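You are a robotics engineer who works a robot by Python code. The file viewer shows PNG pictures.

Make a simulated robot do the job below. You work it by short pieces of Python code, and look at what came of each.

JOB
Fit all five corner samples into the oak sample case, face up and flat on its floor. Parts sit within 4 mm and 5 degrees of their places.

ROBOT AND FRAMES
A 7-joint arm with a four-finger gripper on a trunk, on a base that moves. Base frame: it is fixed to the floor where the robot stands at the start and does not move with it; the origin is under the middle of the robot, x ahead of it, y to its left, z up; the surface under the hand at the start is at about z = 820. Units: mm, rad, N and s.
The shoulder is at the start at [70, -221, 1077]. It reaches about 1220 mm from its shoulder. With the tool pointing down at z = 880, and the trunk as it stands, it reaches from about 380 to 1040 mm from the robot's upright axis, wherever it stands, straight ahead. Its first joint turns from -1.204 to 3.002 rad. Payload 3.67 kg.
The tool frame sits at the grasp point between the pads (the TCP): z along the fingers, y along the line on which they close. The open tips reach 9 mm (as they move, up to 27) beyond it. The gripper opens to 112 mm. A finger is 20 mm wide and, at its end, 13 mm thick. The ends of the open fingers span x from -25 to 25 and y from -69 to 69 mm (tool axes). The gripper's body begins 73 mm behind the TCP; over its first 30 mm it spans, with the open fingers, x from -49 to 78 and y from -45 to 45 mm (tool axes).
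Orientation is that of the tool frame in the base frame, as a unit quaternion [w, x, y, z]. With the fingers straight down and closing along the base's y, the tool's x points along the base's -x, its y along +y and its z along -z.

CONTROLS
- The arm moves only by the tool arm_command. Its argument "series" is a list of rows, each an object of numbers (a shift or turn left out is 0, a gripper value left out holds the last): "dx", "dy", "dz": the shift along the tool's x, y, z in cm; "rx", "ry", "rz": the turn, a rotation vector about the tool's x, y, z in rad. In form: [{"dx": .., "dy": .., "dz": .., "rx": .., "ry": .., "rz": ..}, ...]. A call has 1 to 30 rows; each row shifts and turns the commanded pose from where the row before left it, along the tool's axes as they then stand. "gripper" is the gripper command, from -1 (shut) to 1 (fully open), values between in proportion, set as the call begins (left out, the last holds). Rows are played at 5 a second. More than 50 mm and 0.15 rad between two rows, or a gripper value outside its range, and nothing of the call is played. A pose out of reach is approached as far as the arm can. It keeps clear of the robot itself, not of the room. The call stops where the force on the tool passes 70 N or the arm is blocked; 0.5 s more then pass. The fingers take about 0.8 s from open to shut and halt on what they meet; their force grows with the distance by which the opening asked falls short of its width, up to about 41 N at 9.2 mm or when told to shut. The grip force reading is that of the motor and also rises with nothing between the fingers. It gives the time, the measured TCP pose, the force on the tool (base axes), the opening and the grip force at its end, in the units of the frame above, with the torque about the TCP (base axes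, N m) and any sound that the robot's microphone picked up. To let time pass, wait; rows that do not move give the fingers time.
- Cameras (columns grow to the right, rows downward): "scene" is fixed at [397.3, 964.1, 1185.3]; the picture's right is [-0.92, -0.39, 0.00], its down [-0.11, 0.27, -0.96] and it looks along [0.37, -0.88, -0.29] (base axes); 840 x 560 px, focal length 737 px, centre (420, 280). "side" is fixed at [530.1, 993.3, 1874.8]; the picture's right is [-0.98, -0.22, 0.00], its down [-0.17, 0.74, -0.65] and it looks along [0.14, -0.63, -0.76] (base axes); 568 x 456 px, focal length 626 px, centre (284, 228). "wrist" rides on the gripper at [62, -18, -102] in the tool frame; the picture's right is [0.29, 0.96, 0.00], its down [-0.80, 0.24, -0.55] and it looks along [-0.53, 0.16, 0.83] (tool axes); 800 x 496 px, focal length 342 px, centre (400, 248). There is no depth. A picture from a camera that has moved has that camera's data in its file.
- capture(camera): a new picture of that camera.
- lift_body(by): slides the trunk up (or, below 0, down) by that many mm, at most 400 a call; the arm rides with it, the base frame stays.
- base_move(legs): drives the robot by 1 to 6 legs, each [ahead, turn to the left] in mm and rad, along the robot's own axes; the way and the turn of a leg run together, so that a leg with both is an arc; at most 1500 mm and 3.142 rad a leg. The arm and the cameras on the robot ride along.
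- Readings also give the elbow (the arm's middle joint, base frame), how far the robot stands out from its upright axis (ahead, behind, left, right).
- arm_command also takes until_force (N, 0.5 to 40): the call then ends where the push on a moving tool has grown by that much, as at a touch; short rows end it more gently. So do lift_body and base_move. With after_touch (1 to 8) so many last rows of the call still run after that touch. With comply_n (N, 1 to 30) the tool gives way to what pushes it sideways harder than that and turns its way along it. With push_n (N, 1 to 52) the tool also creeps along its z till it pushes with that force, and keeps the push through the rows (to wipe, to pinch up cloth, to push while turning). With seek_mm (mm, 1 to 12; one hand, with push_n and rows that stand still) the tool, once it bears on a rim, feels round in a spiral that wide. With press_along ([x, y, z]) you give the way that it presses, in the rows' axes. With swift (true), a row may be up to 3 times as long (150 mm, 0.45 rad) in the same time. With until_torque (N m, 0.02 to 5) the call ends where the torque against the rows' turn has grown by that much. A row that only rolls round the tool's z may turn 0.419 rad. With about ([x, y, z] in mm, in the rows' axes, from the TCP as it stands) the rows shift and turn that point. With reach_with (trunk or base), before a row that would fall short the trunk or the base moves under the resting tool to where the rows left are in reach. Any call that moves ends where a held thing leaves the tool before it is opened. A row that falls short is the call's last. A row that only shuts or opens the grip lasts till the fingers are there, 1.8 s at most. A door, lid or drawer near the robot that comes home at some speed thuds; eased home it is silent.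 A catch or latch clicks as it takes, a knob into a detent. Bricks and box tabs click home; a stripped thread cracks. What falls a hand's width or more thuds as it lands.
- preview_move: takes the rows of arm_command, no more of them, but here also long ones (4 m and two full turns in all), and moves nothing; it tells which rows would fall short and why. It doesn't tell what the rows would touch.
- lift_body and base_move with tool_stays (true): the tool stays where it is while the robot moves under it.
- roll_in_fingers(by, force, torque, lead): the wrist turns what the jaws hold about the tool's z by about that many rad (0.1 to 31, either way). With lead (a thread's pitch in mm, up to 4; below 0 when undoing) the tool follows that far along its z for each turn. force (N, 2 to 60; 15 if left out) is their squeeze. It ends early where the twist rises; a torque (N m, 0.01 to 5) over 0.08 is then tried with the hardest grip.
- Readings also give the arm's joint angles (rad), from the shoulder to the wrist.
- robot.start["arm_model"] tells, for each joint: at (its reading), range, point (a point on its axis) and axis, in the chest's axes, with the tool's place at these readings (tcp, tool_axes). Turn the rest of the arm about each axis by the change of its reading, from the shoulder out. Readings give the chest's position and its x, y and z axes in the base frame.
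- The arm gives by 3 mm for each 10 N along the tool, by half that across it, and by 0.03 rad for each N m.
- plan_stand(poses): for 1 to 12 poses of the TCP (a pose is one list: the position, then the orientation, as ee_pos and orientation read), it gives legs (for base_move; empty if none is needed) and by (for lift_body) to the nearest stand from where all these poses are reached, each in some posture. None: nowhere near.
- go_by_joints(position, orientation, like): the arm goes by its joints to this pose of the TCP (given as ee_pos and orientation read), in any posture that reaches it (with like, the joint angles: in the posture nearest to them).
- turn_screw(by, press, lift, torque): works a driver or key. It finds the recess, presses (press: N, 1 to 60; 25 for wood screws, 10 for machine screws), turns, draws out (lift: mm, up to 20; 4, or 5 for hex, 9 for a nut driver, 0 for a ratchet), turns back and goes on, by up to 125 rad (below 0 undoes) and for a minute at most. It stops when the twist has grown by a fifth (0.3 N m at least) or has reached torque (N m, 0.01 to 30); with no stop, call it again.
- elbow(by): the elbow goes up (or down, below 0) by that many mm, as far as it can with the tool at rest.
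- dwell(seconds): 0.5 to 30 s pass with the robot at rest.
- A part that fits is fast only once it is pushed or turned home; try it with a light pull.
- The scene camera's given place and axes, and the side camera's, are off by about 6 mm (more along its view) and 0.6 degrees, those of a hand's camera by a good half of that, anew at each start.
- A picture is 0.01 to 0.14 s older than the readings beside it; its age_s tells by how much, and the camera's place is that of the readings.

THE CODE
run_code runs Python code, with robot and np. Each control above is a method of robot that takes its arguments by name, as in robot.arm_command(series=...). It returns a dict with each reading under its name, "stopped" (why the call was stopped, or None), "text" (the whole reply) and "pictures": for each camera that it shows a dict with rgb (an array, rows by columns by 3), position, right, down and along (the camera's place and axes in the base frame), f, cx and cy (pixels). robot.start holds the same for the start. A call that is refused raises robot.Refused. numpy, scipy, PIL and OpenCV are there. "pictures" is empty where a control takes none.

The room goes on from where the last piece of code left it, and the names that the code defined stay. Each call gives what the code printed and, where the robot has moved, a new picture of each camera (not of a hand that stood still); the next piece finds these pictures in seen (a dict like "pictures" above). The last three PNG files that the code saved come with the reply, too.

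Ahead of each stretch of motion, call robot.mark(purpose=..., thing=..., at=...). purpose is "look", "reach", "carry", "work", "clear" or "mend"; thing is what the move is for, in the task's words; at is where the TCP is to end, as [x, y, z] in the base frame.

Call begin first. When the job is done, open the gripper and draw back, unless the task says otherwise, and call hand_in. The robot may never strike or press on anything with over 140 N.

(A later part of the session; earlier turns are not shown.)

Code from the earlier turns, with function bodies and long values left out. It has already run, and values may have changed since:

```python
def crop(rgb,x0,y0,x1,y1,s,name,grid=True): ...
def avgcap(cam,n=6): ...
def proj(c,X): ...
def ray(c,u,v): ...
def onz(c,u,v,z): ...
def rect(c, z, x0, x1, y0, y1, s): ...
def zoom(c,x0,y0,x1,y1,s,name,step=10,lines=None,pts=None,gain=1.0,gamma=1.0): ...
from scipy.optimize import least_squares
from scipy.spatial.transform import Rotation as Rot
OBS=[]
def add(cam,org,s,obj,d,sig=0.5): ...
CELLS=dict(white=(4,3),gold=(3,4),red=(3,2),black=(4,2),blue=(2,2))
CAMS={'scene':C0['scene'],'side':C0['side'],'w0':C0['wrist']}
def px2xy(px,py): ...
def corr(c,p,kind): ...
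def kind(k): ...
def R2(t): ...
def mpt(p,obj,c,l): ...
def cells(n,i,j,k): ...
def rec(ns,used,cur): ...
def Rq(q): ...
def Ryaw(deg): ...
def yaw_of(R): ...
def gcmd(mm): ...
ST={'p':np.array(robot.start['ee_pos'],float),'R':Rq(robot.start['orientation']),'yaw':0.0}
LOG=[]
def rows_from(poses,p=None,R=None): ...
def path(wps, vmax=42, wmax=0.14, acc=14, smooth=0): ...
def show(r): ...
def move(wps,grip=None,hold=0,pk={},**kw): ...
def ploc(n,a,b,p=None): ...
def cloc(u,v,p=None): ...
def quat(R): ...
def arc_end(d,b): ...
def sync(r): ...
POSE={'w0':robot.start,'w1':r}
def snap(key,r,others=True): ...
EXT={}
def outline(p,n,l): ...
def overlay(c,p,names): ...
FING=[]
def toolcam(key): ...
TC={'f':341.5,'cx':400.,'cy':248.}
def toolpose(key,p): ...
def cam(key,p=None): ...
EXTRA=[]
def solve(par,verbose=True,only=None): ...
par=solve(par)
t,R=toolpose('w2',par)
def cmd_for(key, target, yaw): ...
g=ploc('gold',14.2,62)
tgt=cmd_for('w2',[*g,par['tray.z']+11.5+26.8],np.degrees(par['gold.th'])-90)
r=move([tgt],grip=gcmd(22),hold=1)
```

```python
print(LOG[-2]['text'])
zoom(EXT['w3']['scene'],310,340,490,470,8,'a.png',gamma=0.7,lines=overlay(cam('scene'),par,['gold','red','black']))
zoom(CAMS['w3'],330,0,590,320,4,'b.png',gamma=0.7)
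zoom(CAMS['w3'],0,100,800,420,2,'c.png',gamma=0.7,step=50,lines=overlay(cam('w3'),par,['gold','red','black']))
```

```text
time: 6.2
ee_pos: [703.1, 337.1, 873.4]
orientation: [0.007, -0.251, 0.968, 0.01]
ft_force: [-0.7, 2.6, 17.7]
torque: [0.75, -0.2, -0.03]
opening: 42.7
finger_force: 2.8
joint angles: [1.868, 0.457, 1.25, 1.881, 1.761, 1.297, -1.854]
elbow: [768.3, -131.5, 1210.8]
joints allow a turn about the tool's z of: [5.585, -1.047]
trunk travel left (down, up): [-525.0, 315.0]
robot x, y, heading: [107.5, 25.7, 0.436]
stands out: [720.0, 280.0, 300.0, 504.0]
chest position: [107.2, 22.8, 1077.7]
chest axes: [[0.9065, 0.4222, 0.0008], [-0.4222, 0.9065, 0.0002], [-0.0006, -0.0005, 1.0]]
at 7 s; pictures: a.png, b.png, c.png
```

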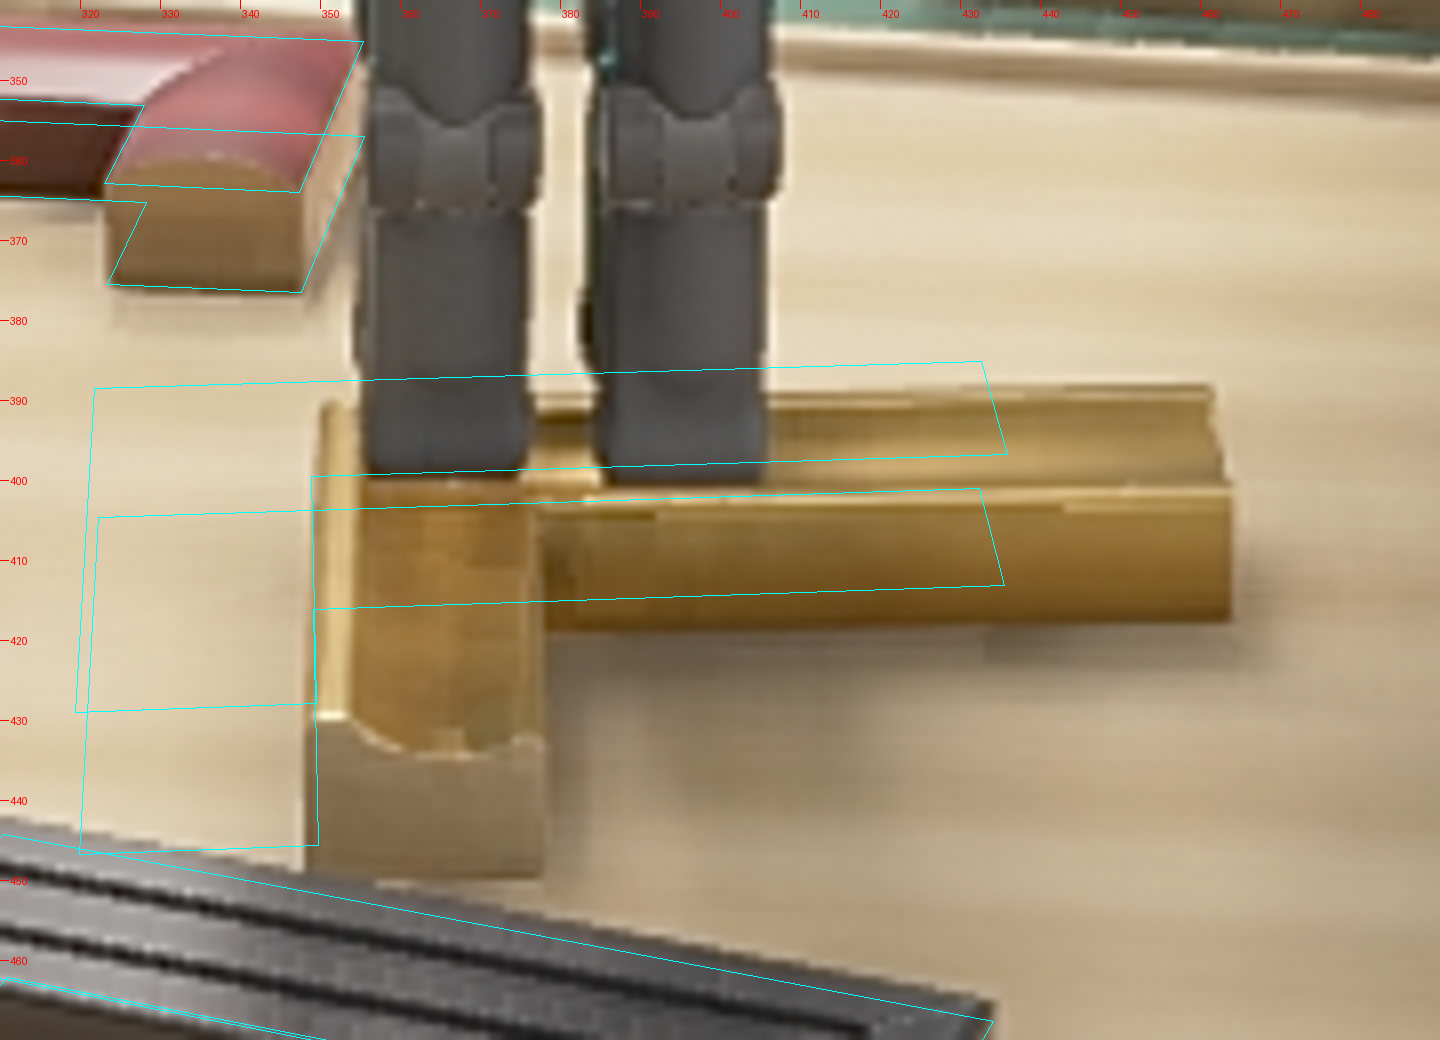

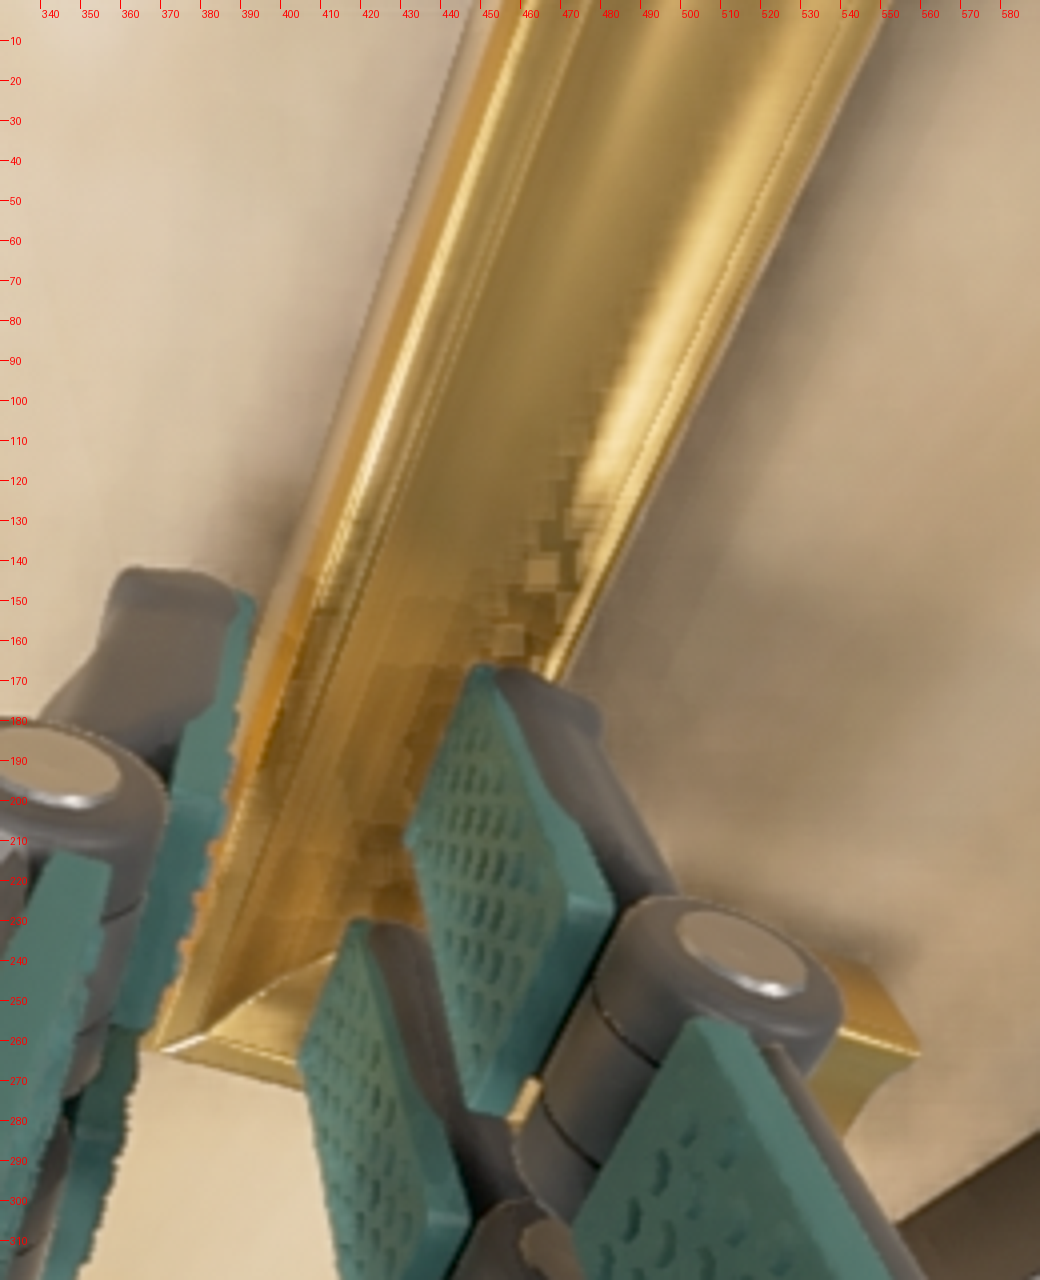

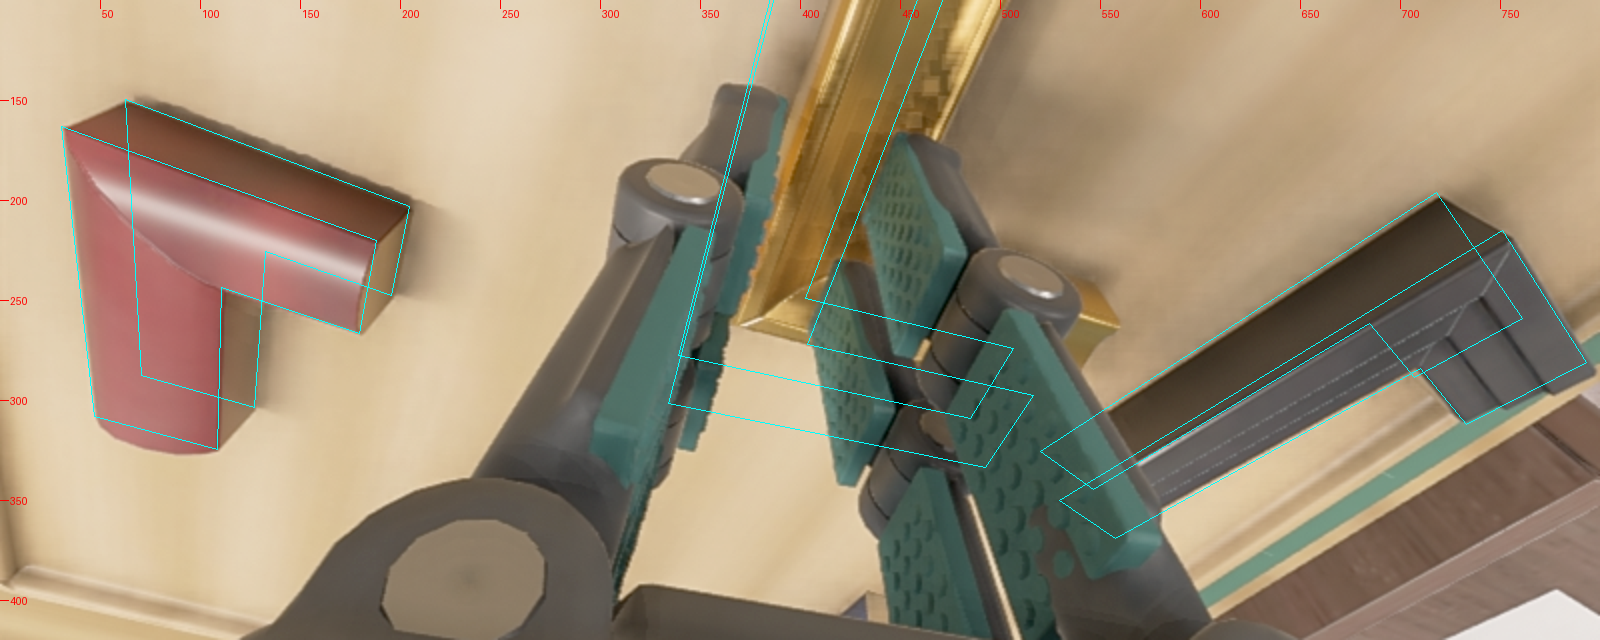

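```python
LOBS=[] # (cam,obj,(c1,l1),(c2,l2),u,v,sig)
def addl(cm,org,s,obj,e1,e2,pts,sig=0.5):
    for x,y in pts: LOBS.append((cm,obj,tuple(e1.split('_')),tuple(e2.split('_')),org[0]+x/s,org[1]+y/s,sig))
for n in CELLS: par[n+'.hi']=par[n+'.h']
def base(obj): return obj.split('@')[0]
def local(p,n,c,l):
    LA,LB,w=p[n+'.LA'],p[n+'.LB'],p[n+'.w']
    q={'O':(0,0),'Ao':(LA,0),'Ai':(LA,w),'I':(w,w),'Bi':(w,LB),'Bo':(0,LB)}[c]
    return np.array([q[0],q[1],0. if l=='b' else p[n+'.h'] if c in('O','Ao','Bo') else p[n+'.hi']])
def Rz(t): c,s=np.cos(t),np.sin(t); return np.array([[c,-s,0],[s,c,0],[0,0,1]])
FLIP=np.diag([-1.,1,-1])
def objpose(p,obj,view=None):
    # '@h..' = held (pose in the upright hand frame), '@c..' = in the case, else on the tray
    tag=obj.split('@')[1] if '@' in obj else ''
    if tag.startswith('h'):
        t,R=toolpose(view,p);H=R@FLIP
        Ro=Rot.from_rotvec([p[obj+'.rx'],p[obj+'.ry'],0]).as_matrix()@Rz(p[obj+'.th'])
        return t+H@np.array([p[obj+'.x'],p[obj+'.y'],p[obj+'.z']]),H@Ro
    z=0 if base(obj)=='case' else p['case.zf'] if tag.startswith('c') else p['tray.z']
    return np.array([p[obj+'.x'],p[obj+'.y'],z]),Rz(p[obj+'.th'])
def lpt(p,obj,c,l):
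    if base(obj)=='case':
        e={'ot':'o','ob':'o','it':'i','if':'f'}[l]
        z={'ot':p['case.zt'],'it':p['case.zt'],'ob':p['case.zb'],'if':p['case.zf']}[l]
        return np.array([(1 if c[0]=='p' else -1)*p[f'case.{e}x'],(1 if c[1]=='p' else -1)*p[f'case.{e}y'],z])
    return local(p,base(obj),c,l)
def mpt(p,obj,c,l,view=None):
    t,R=objpose(p,obj,view);return t+R@lpt(p,obj,c,l)
def vw(cm): return cm.split(':')[-1]
_cam=cam
def cam(key,p=None):
    if ':' in key:
        a,b=key.split(':');c=_cam(a,p);c['rgb']=EXT[b][a]['rgb'];return c
    return _cam(key,p)
def overlay(key,names,p=None):
    p=p or par;c=cam(key,p);Ls=[]
    for n in names:
        if base(n)=='case':
            for l in ['ot','it','if']: Ls.append(proj(c,np.array([mpt(p,n,k,l) for k in['pp','pm','mm','mp','pp']])))
        else:
            for l in 'tb': Ls.append(proj(c,np.array([mpt(p,n,k,l,vw(key)) for k in['O','Ao','Ai','I','Bi','Bo','O']])))
    return Ls
PS=dict(t=0.6,r=0.0015)
def resid(p,views,detail=False):
    cs={};ops={};r=[];lab=[]
    def P(cm,obj,c,l):
        if cm not in cs: cs[cm]=cam(cm,p)
        k=(obj,vw(cm) if '@h' in obj else None)
        if k not in ops: ops[k]=objpose(p,obj,k[1])
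        t,R=ops[k];return t+R@lpt(p,obj,c,l)
    for cm,obj,c,l,u,vv,sig in OBS:
        X=P(cm,obj,c,l);e=(proj(cs[cm],X)-(u,vv));r+=[e[0]/sig,e[1]/sig];lab+=[(cm,obj,c+'_'+l,'u',e[0]),(cm,obj,c+'_'+l,'v',e[1])]
    nn={}
    for cm,obj,e1,e2,u,vv,sig in LOBS:
        k=(cm,obj,e1,e2)
        if k not in nn:
            A=P(cm,obj,*e1);B=P(cm,obj,*e2);c=cs[cm];n=np.cross(A-c['position'],B-c['position'])
            l=np.array([n@c['right'],n@c['down'],n@c['along']*c['f']]);l/=np.hypot(l[0],l[1]);nn[k]=(l[0],l[1],l[2]-l[0]*c['cx']-l[1]*c['cy'])
        l=nn[k];e=l[0]*u+l[1]*vv+l[2];r.append(e/sig);lab.append((cm,obj,'_'.join(e1)+'-'+'_'.join(e2),'n',e))
    if detail: return lab
    tc=corr(TC,p,'wrist')
    for op,side,k,uv in FING:
        X=[(1 if k[0]=='p' else -1)*p['fing.'+k[1]],side*({52:52.2}.get(op,op)/2+p['fing.d']),p[f'fing.z{op}']]
        r+=list((proj(tc,X)-uv)/0.8)
    r+=[(p['fing.z112']-8.7)/0.7,(p['fing.a']+p['fing.b']-30)/0.5,p['fing.d']/1.]
    for c,st,sr in [('scene',4,0.007),('side',4,0.007),('wrist',4,0.005)]:
        r+=[p[f'{c}.tx']/st,p[f'{c}.ty']/st,p[f'{c}.tz']/st/1.5]+[p[f'{c}.r{k}']/sr for k in 'xyz']
    for c in views: r+=[p[f'{c}.t{k}']/PS['t'] for k in'xyz']+[p[f'{c}.r{k}']/PS['r'] for k in'xyz']
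    for n in CELLS: r+=[(p[n+'.LA']-p[n+'.w']-30*(CELLS[n][0]-1))/0.15,(p[n+'.LB']-p[n+'.w']-30*(CELLS[n][1]-1))/0.15,(p[n+'.w']-p['gold.w'])/0.15,(p[n+'.h']-p[n+'.hi'])/3]
    for f in EXTRA: r+=list(f(p))
    return np.array(r)
def solve(par,only=None,free=None):
    par=dict(par)
    views=sorted({vw(o[0]) for o in OBS+LOBS if kind(vw(o[0]))=='wrist'})
    for k in views:
        for a in['tx','ty','tz','rx','ry','rz']: par.setdefault(f'{k}.{a}',0.)
    keys=[k for k in par if free is None or k.split('.')[0] in free]
    s=least_squares(lambda v:resid({**par,**dict(zip(keys,v))},views),[par[k] for k in keys],loss='soft_l1',x_scale='jac',max_nfev=15,ftol=1e-5)
    cov=np.linalg.pinv(s.jac.T@s.jac);p={**par,**dict(zip(keys,s.x))}
    print('rms %.2f'%np.sqrt(np.mean(s.fun**2)),end='');last=None
    for k,v,e in sorted(zip(keys,s.x,np.sqrt(np.diag(cov))),key=lambda a:a[0].split('.')[0]):
        o,f=k.split('.')
        if only and o not in only: continue
        if o!=last: print('\n'+o,end=': ');last=o
        if f in('th','rx','ry','rz'): v,e=np.degrees(v),np.degrees(e)
        print(f'{f}={v:.2f}±{e:.2f}',end=' ')
    print('\nwrist cam in tool',corr(TC,p,'wrist')['position'].round(2))
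    return p
def inst(name,x,y,th,**kw):
    par.update({name+'.x':x,name+'.y':y,name+'.th':np.radians(th)}); par.update({f'{name}.{k}':v for k,v in kw.items()})
inst('gold@2',737,340,118.5)
add('scene:w3',(310,340),8,'gold@2',dict(O_t=(320,402),Bo_t=(1213,386),Bi_t=(1233,489),Bi_b=(1233,622),Ai_b=(545,878),Ai_t=(543,745),Ao_t=(304,727),I_b=(541,632)))
add('w3',(330,0),4,'gold@2',dict(O_t=(145,1050),Ai_t=(922,1052)),1.0)
addl('w3',(330,0),4,'gold@2','O_b','Bo_b',[(472,10),(330,400)],0.8)
addl('w3',(330,0),4,'gold@2','I_t','Bi_t',[(880,10),(580,650)],0.8)
add('w3',(0,100),2,'red',dict(O_b=(128,100),O_t=(63,128),Bo_b=(411,207),Bi_t=(361,334),Ai_t=(218,452),Ai_b=(255,408),I_t=(221,289)),0.8)
add('w3',(0,100),2,'black',dict(O_b=(1441,195),Bi_t=(1464,422),I_t=(1415,370)),1.0)
import time;t0=time.time();par=solve(par);print(time.time()-t0)
```

```text
rms 0.76
black: x=597.60±0.58 y=445.66±0.63 th=4.78±0.18 h=20.21±0.33 LA=118.24±0.21 LB=58.28±0.20 w=28.28±0.15 hi=16.55±0.32 
blue: x=860.10±0.78 y=488.77±0.82 th=104.78±0.37 h=18.85±0.42 LA=58.43±0.22 LB=58.35±0.22 w=28.37±0.18 hi=18.53±0.40 
case: x=700.55±0.92 y=0.16±0.99 th=14.24±0.14 ox=74.39±0.25 oy=104.32±0.69 ix=62.01±0.30 iy=91.91±0.66 fx=60.05±0.45 fy=87.52±0.91 zt=852.67±1.28 zf=842.67±1.43 zb=821.65±1.36 
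fing: a=25.05±0.19 b=4.96±0.16 d=0.20±0.26 z112=8.56±0.71 z52=25.06±0.83 
gold: x=764.84±0.61 y=350.93±0.63 th=119.02±0.18 h=19.67±0.28 LA=88.40±0.21 LB=118.38±0.20 w=28.33±0.14 hi=18.06±0.41 
gold@2: x=735.18±0.61 y=343.60±0.68 th=117.18±0.23 
red: x=793.71±0.69 y=220.98±0.64 th=18.96±0.18 h=15.89±0.28 LA=88.28±0.22 LB=58.34±0.19 w=28.39±0.14 hi=16.13±0.26 
scene: tx=2.92±1.47 ty=2.02±1.48 tz=-5.68±1.34 rx=0.07±0.08 ry=-0.18±0.11 rz=-0.88±0.08 
side: tx=-0.51±2.88 ty=2.22±3.29 tz=-1.47±2.10 rx=0.04±0.14 ry=-0.11±0.13 rz=0.39±0.12 
tray: z=826.35±1.12 
w0: tx=0.38±0.60 ty=0.02±0.52 tz=-0.02±0.54 rx=0.02±0.07 ry=-0.03±0.08 rz=-0.06±0.07 
w1: tx=-0.29±0.57 ty=0.05±0.52 tz=-0.09±0.57 rx=0.03±0.08 ry=0.03±0.08 rz=0.01±0.07 
w2: tx=-0.16±0.43 ty=0.13±0.44 tz=0.57±0.53 rx=0.03±0.08 ry=0.02±0.08 rz=-0.01±0.06 
w3: tx=0.16±0.44 ty=-0.31±0.46 tz=-0.29±0.54 rx=-0.07±0.10 ry=-0.04±0.09 rz=0.02±0.07 
white: x=927.64±0.84 y=357.29±0.83 th=98.78±0.23 h=19.02±0.48 LA=118.40±0.24 LB=88.36±0.24 w=28.39±0.20 hi=18.67±0.36 
wrist: tx=-0.19±0.26 ty=-6.16±0.47 tz=1.07±0.90 rx=-0.12±0.10 ry=-0.01±0.09 rz=-0.00±0.08 
wrist cam in tool [  64.14  -20.27 -100.4 ]
10.952524423599243
at 7 s; pictures: none, as the robot has not moved
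```

```python
OFF=np.array([0.85,0.5,1.0])
g=ploc('gold@2',14.2,62)
robot.mark(purpose='mend',thing='gold corner sample',at=[float(g[0]),float(g[1]),864.])
c=np.r_[g,888]-OFF
r=move([(*ST['p'][:2],886,ST['yaw']),(*c,27.3)],grip=gcmd(46),pk=dict(vmax=25,acc=14,smooth=10))
snap('w4',r)
zoom(CAMS['w4'],250,0,650,340,4,'a.png',gamma=0.7,lines=overlay('w4',['gold@2']))
```

```text
stopped None t 8.4 pos [672.5, 328.5, 888.0] yaw 27.29 tilt [0.08 0.14] | cmd [672.7 327.4 887. ] 27.3
  F [-0.1, 0.1, 1.5] T [-0.01, 0.01, -0.01] open 46.3 grip 0.0 q [1.901, 0.45, 1.257, 1.939, 1.792, 1.314, -1.77] elbow [766.2, -126.5, 1223.1]
at 8 s; pictures: scene, wrist, side, a.png
```

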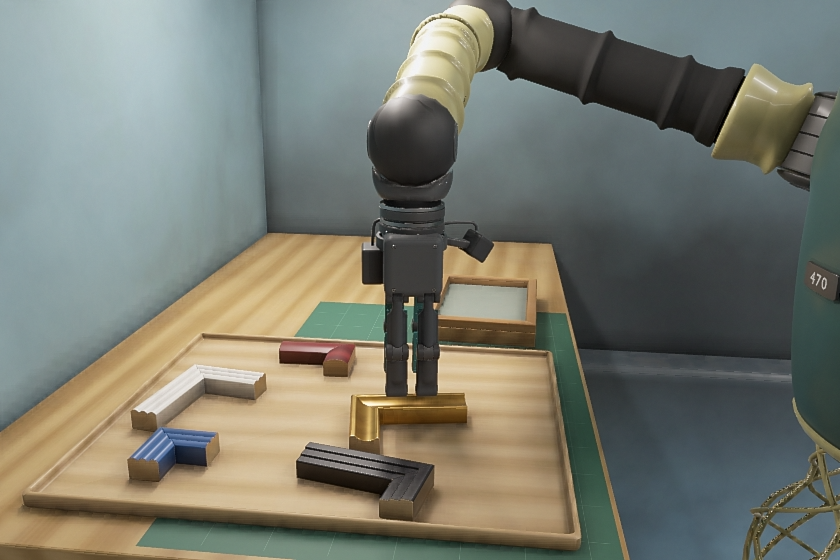

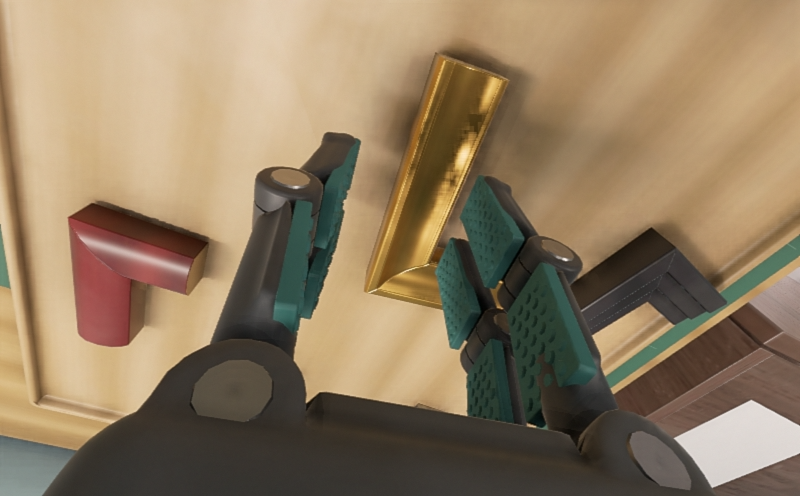

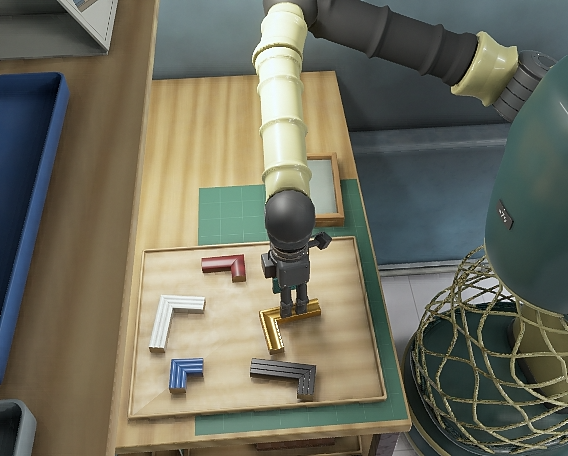

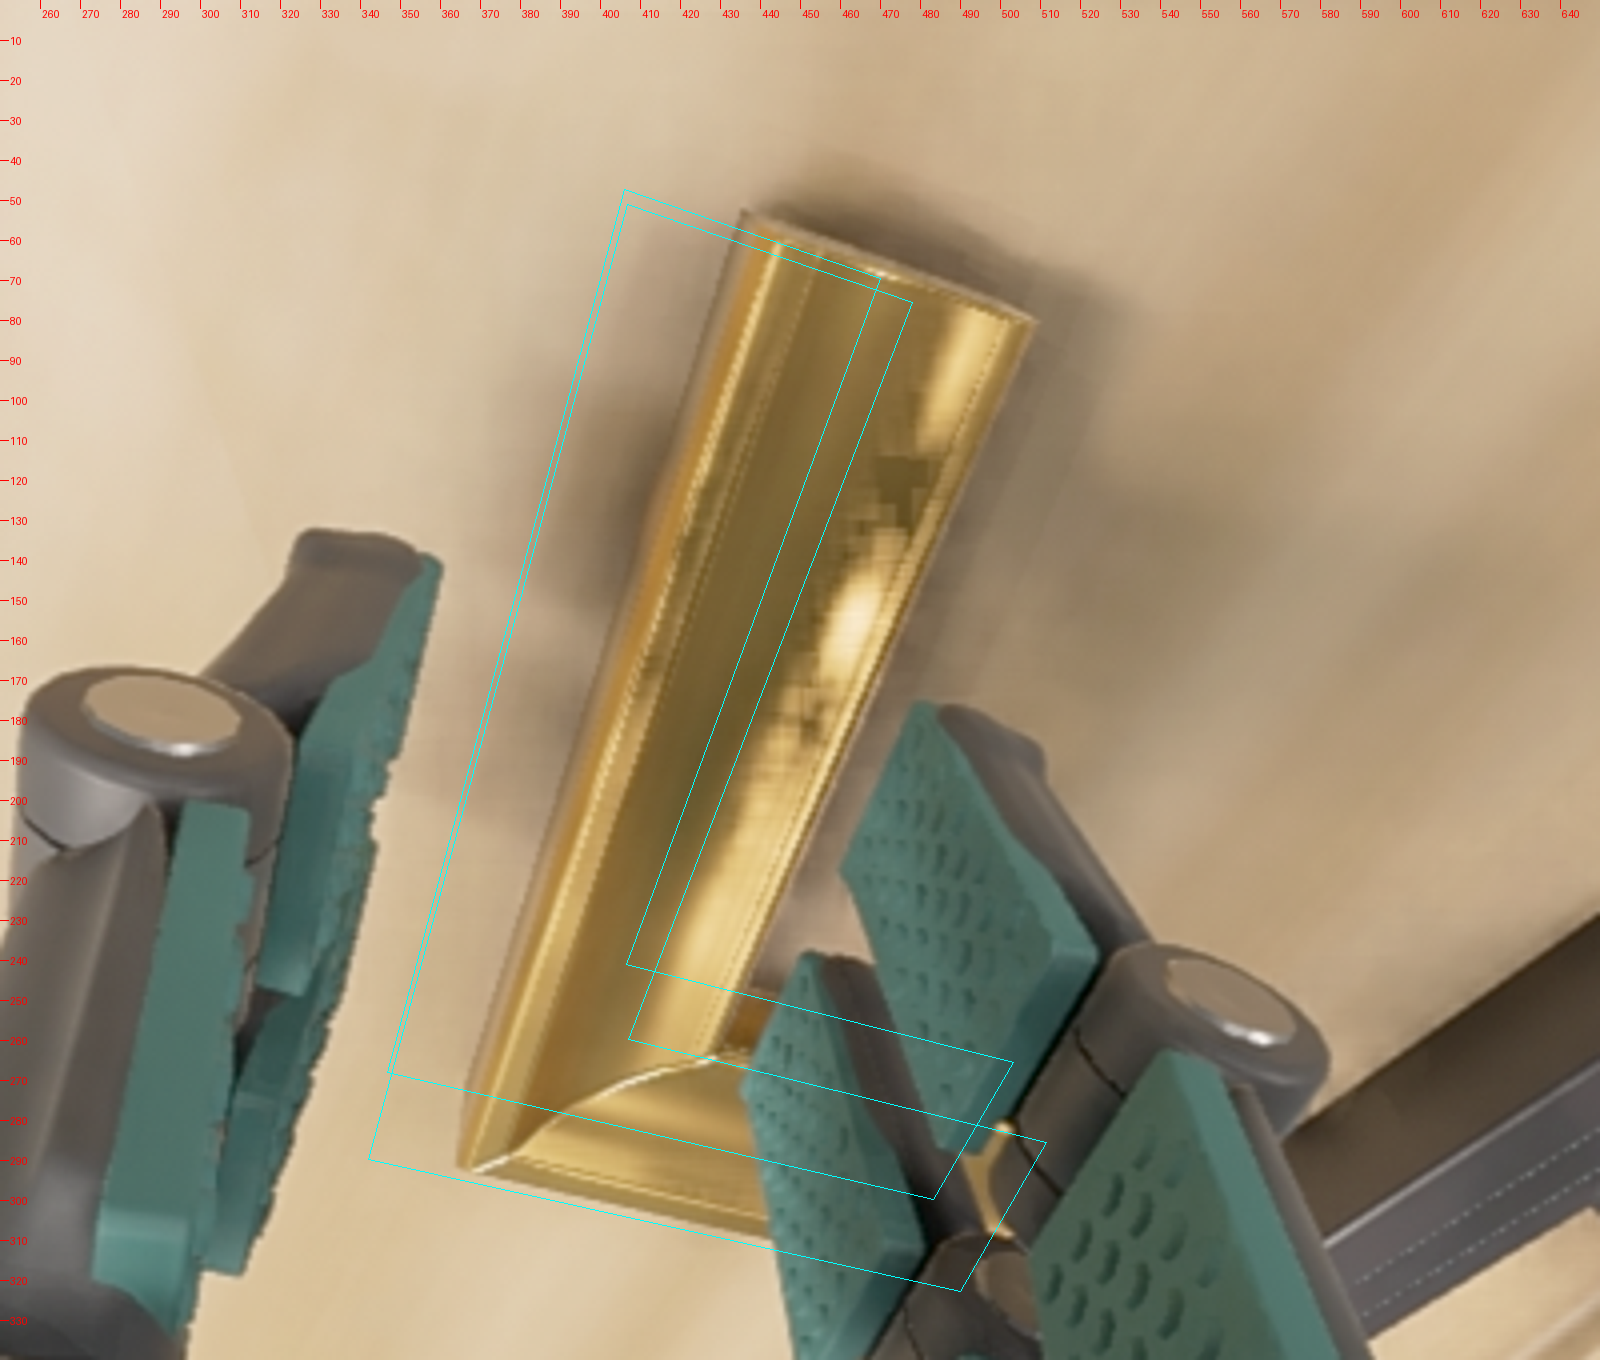

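```python
inst('gold@3',730,353,116.5)
add('w4',(250,0),4,'gold@3',dict(Bo_b=(743,207),Bi_t=(1039,322),O_t=(455,1167),I_t=(722,1047)),0.8)
addl('w4',(250,0),4,'gold@3','O_b','Bo_b',[(700,350),(548,832)],0.6)
addl('w4',(250,0),4,'gold@3','O_t','Ao_t',[(760,1242)],0.8)
zoom(EXT['w4']['scene'],330,370,490,470,9,'a.png',gamma=0.7)
A=np.concatenate([CAMS['w4']['rgb'][190:360,55:225],CAMS['w4']['rgb'][190:360,570:740]],1)
zoom(A,0,0,340,170,5,'b.png',gamma=0.6)
```

```text
at 8 s; pictures: a.png, b.png
```

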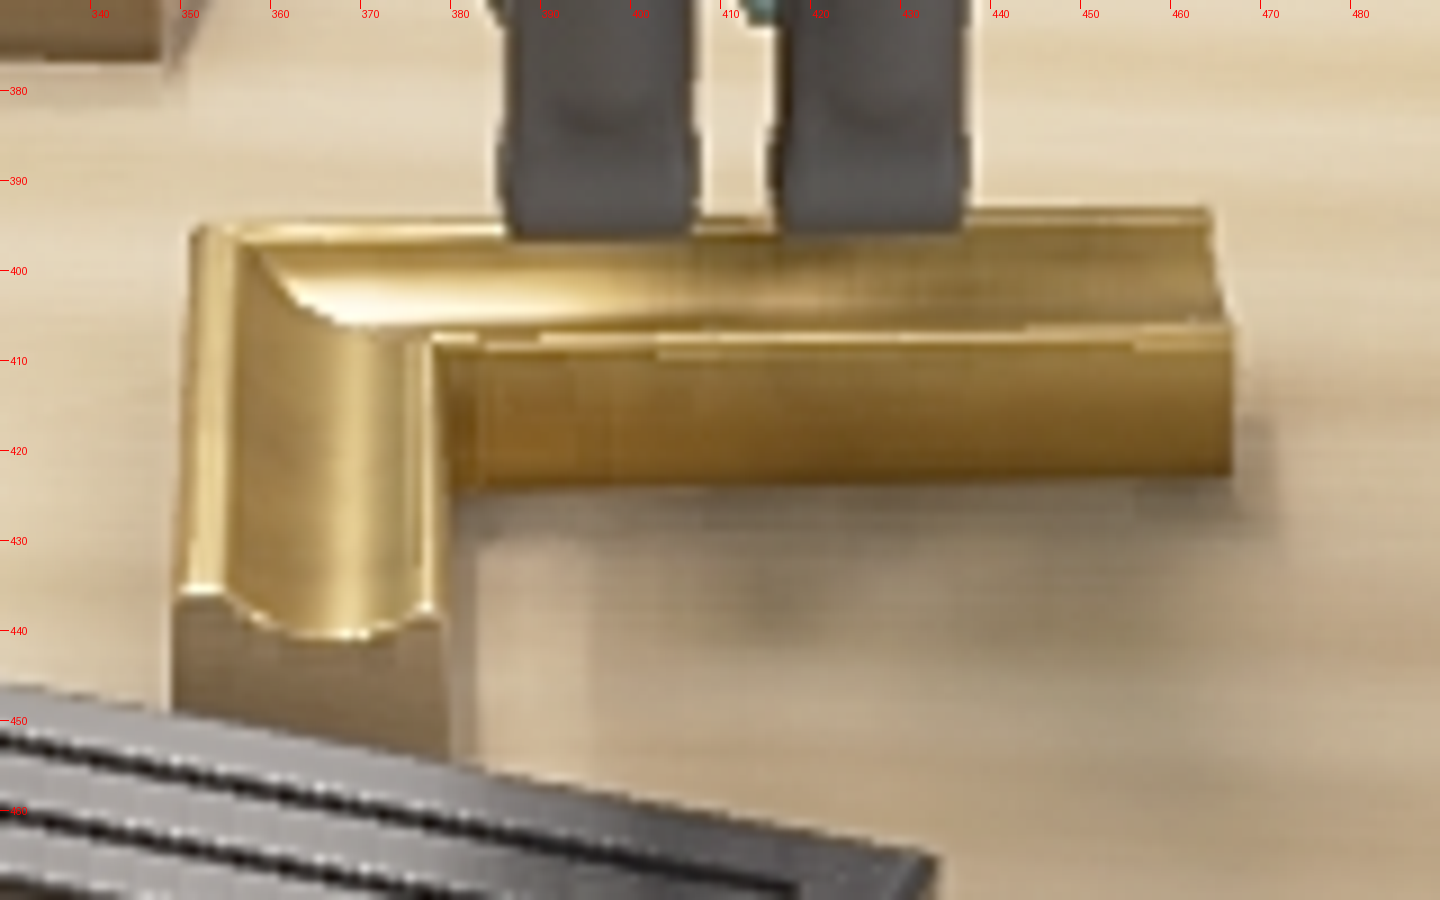

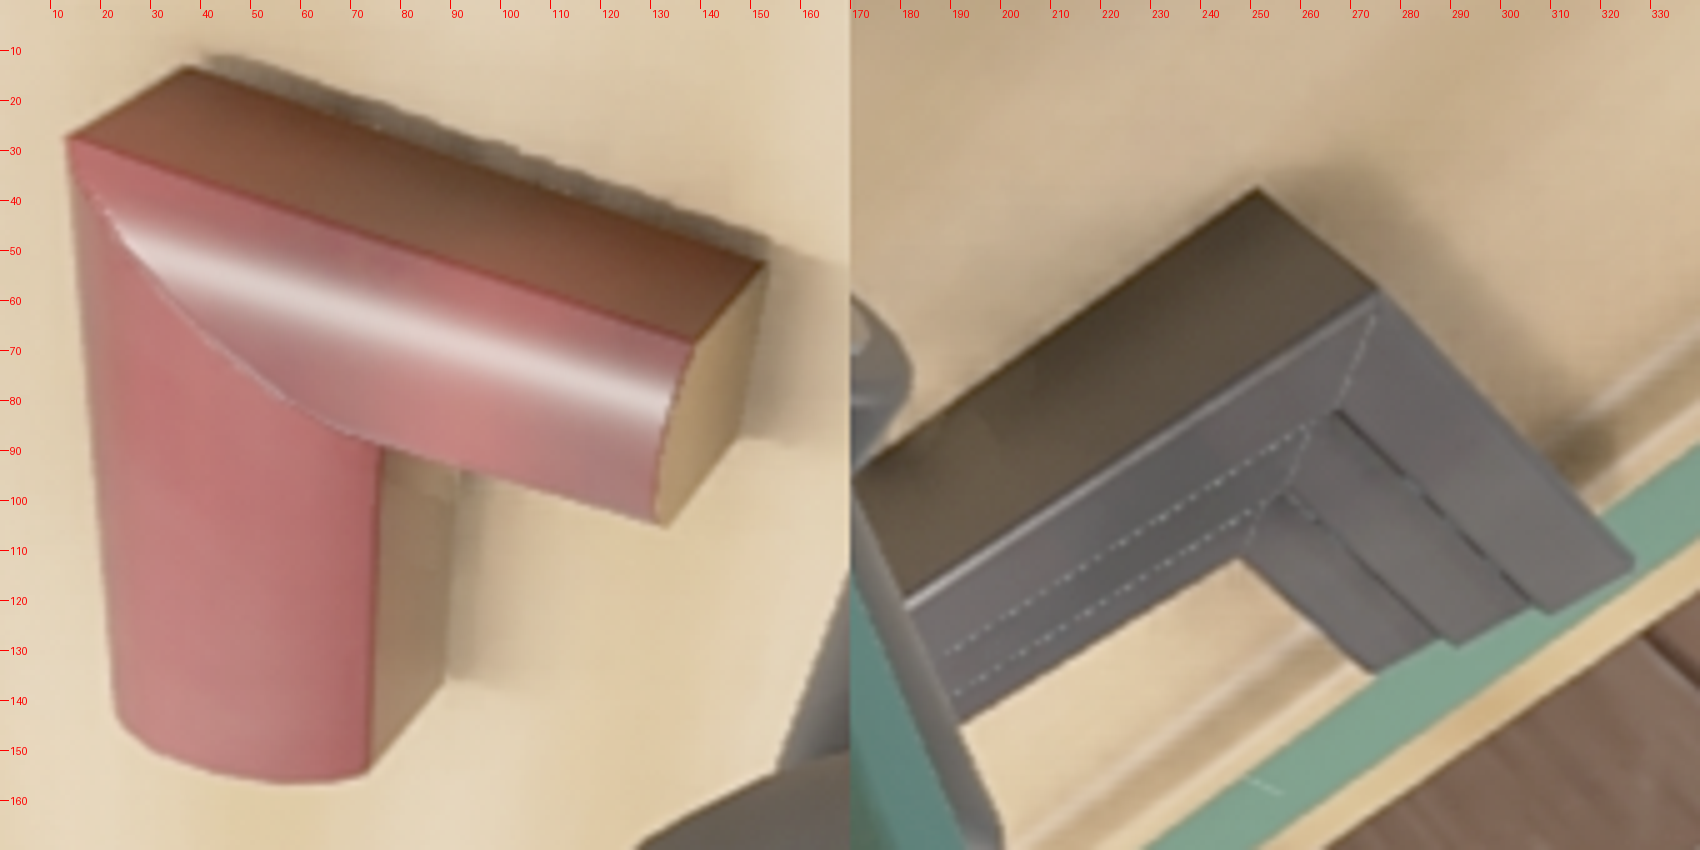

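```python
add('scene:w4',(330,370),9,'gold@3',dict(O_t=(191,228),Bo_t=(1213,208),Bi_t=(1233,335),Bi_b=(1233,475),I_b=(445,490),Ai_t=(444,622),Ao_t=(172,605)))
add('w4',(55,190),5,'red',dict(O_b=(187,63),O_t=(65,134),Bo_b=(768,260),Bo_t=(694,346),Bi_t=(661,527),Bi_b=(740,438),I_t=(384,446),Ai_t=(371,772),Ai_b=(446,682),Ao_t=(116,714)))
add('w4',(400,190),5,'black',dict(O_b=(1257,185),O_t=(1380,289),Bo_t=(1637,560),I_t=(1238,558),Bi_t=(1370,675)),0.7)
par=solve(par,only=['gold','gold@3','tray','w2','w3','w4','fing','wrist'])
g=ploc('gold@3',14.2,62); tgt=cmd_for('w4',[*g,par['tray.z']+11.5+26.8],np.degrees(par['gold@3.th'])-90); print(tgt)
robot.mark(purpose='reach',thing='gold corner sample',at=[float(a) for a in tgt[:3]])
r=move([(tgt[0],tgt[1],879,tgt[3]),tgt],pk=dict(vmax=10,acc=8,smooth=4),until_force=6)
if not r['stopped'] and abs(r['ft_force'][2])<4:
    r=move([tgt],grip=gcmd(22),hold=1)
snap('w5',r)
```

```text
rms 0.77
fing: a=25.05±0.18 b=4.96±0.16 d=0.20±0.26 z112=8.57±0.71 z52=25.06±0.83 
gold: x=764.77±0.56 y=350.88±0.58 th=119.01±0.18 h=19.67±0.24 LA=88.41±0.21 LB=118.35±0.19 w=28.32±0.13 hi=17.67±0.34 
gold@3: x=728.22±0.54 y=353.24±0.57 th=116.94±0.19 
tray: z=826.56±1.05 
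w2: tx=-0.22±0.39 ty=0.06±0.38 tz=0.77±0.45 rx=0.02±0.08 ry=0.02±0.08 rz=-0.01±0.06 
w3: tx=0.11±0.39 ty=-0.40±0.41 tz=-0.11±0.44 rx=-0.08±0.11 ry=-0.03±0.08 rz=0.03±0.07 
w4: tx=0.23±0.38 ty=0.14±0.38 tz=-0.34±0.43 rx=-0.01±0.07 ry=-0.02±0.07 rz=0.00±0.06 
wrist: tx=-0.15±0.24 ty=-6.18±0.46 tz=1.08±0.90 rx=-0.13±0.09 ry=-0.03±0.09 rz=-0.01±0.08 
wrist cam in tool [  64.16  -20.24 -100.38]
(np.float64(666.4822328216533), np.float64(336.592528849717), np.float64(864.2013184241761), np.float64(26.944757707994416))
stopped None t 10.0 pos [665.1, 336.6, 864.0] yaw 26.71 tilt [0.09 0.14] | cmd [666.5 336.6 864.2] 26.94
  F [0.2, -0.6, 0.2] T [0.0, -0.03, -0.04] open 46.3 grip 0.1 q [1.866, 0.428, 1.248, 1.936, 1.756, 1.297, -1.735] elbow [766.4, -116.7, 1209.5]
stopped None t 11.1 pos [665.5, 336.2, 863.9] yaw 26.71 tilt [-0.03  0.11] | cmd [666.5 336.6 864.2] 26.94
  F [-0.6, 0.2, -0.5] T [0.02, 0.01, 0.0] open 28.5 grip 25.0 q [1.866, 0.429, 1.248, 1.936, 1.756, 1.295, -1.737] elbow [768.1, -117.2, 1208.6]
at 11 s; pictures: scene, wrist, side
```

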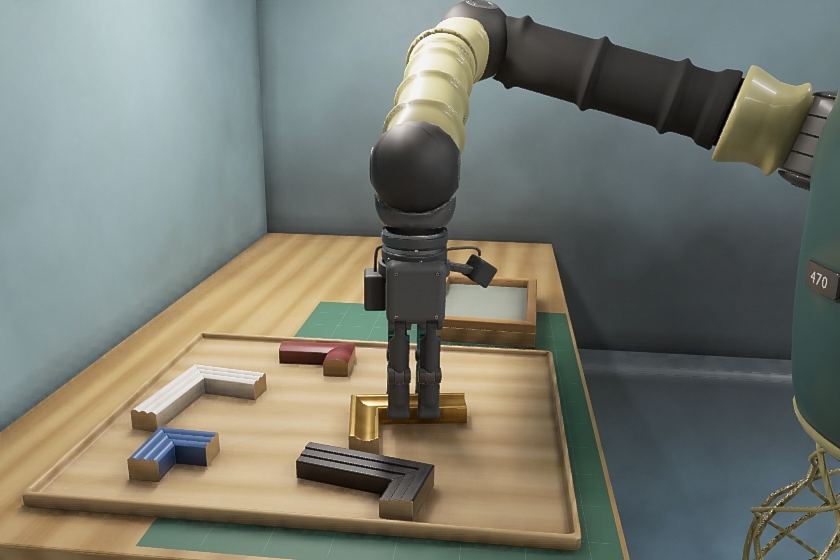

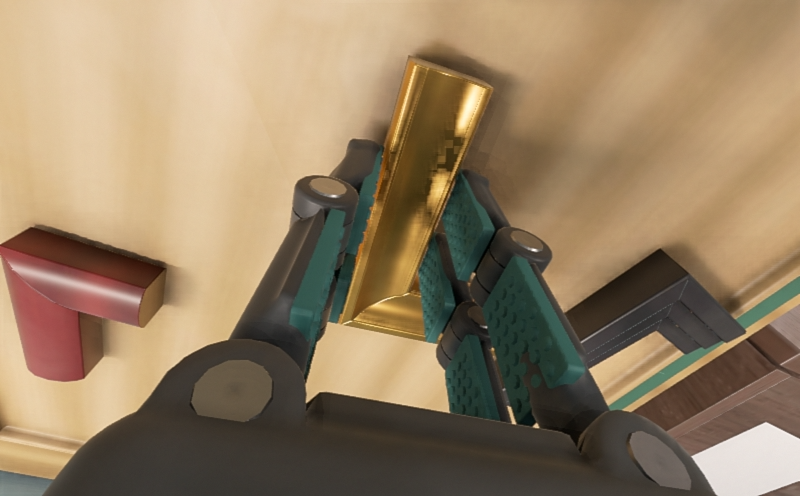

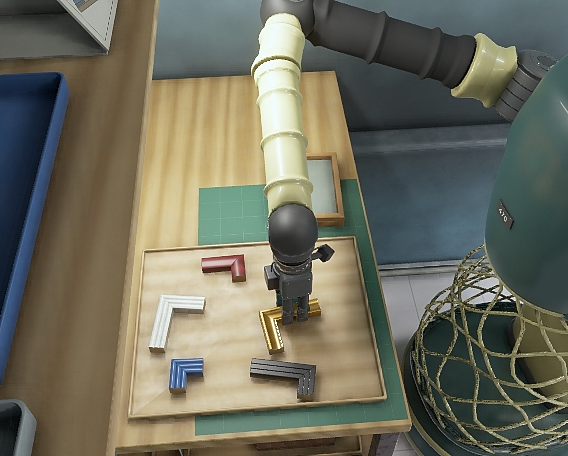

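```python
g=cloc(57.2,15)
robot.mark(purpose='carry',thing='gold corner sample',at=[float(g[0]),float(g[1]),881.])
p0=ST['p'].copy()
r=move([(p0[0],p0[1],905,ST['yaw']),(p0[0]+8,p0[1]-60,918,25),(g[0]-5,g[1]+40,916,14.3),(g[0],g[1],900,14.3)],pk=dict(smooth=30,vmax=40))
snap('w6',r)
zoom(CAMS['w6'],250,0,800,440,3,'a.png',gamma=0.7,lines=overlay('w6',['case']))
```

```text
stopped stopped in row 12: the arm was blocked (forearm on something outside); the commanded pose is now the measured one t 13.8 pos [700.8, 41.6, 916.6] yaw 17.02 tilt [ 0.39 -0.29] | cmd [700.8  41.6 916.6] 17.02
  F [0.7, 0.2, -0.4] T [0.02, 0.01, -0.01] open 28.5 grip 24.4 q [2.046, 1.061, 1.171, 2.297, 1.749, 1.44, -1.826] elbow [681.1, -435.3, 1194.4]
at 14 s; pictures: scene, wrist, side, a.png
```

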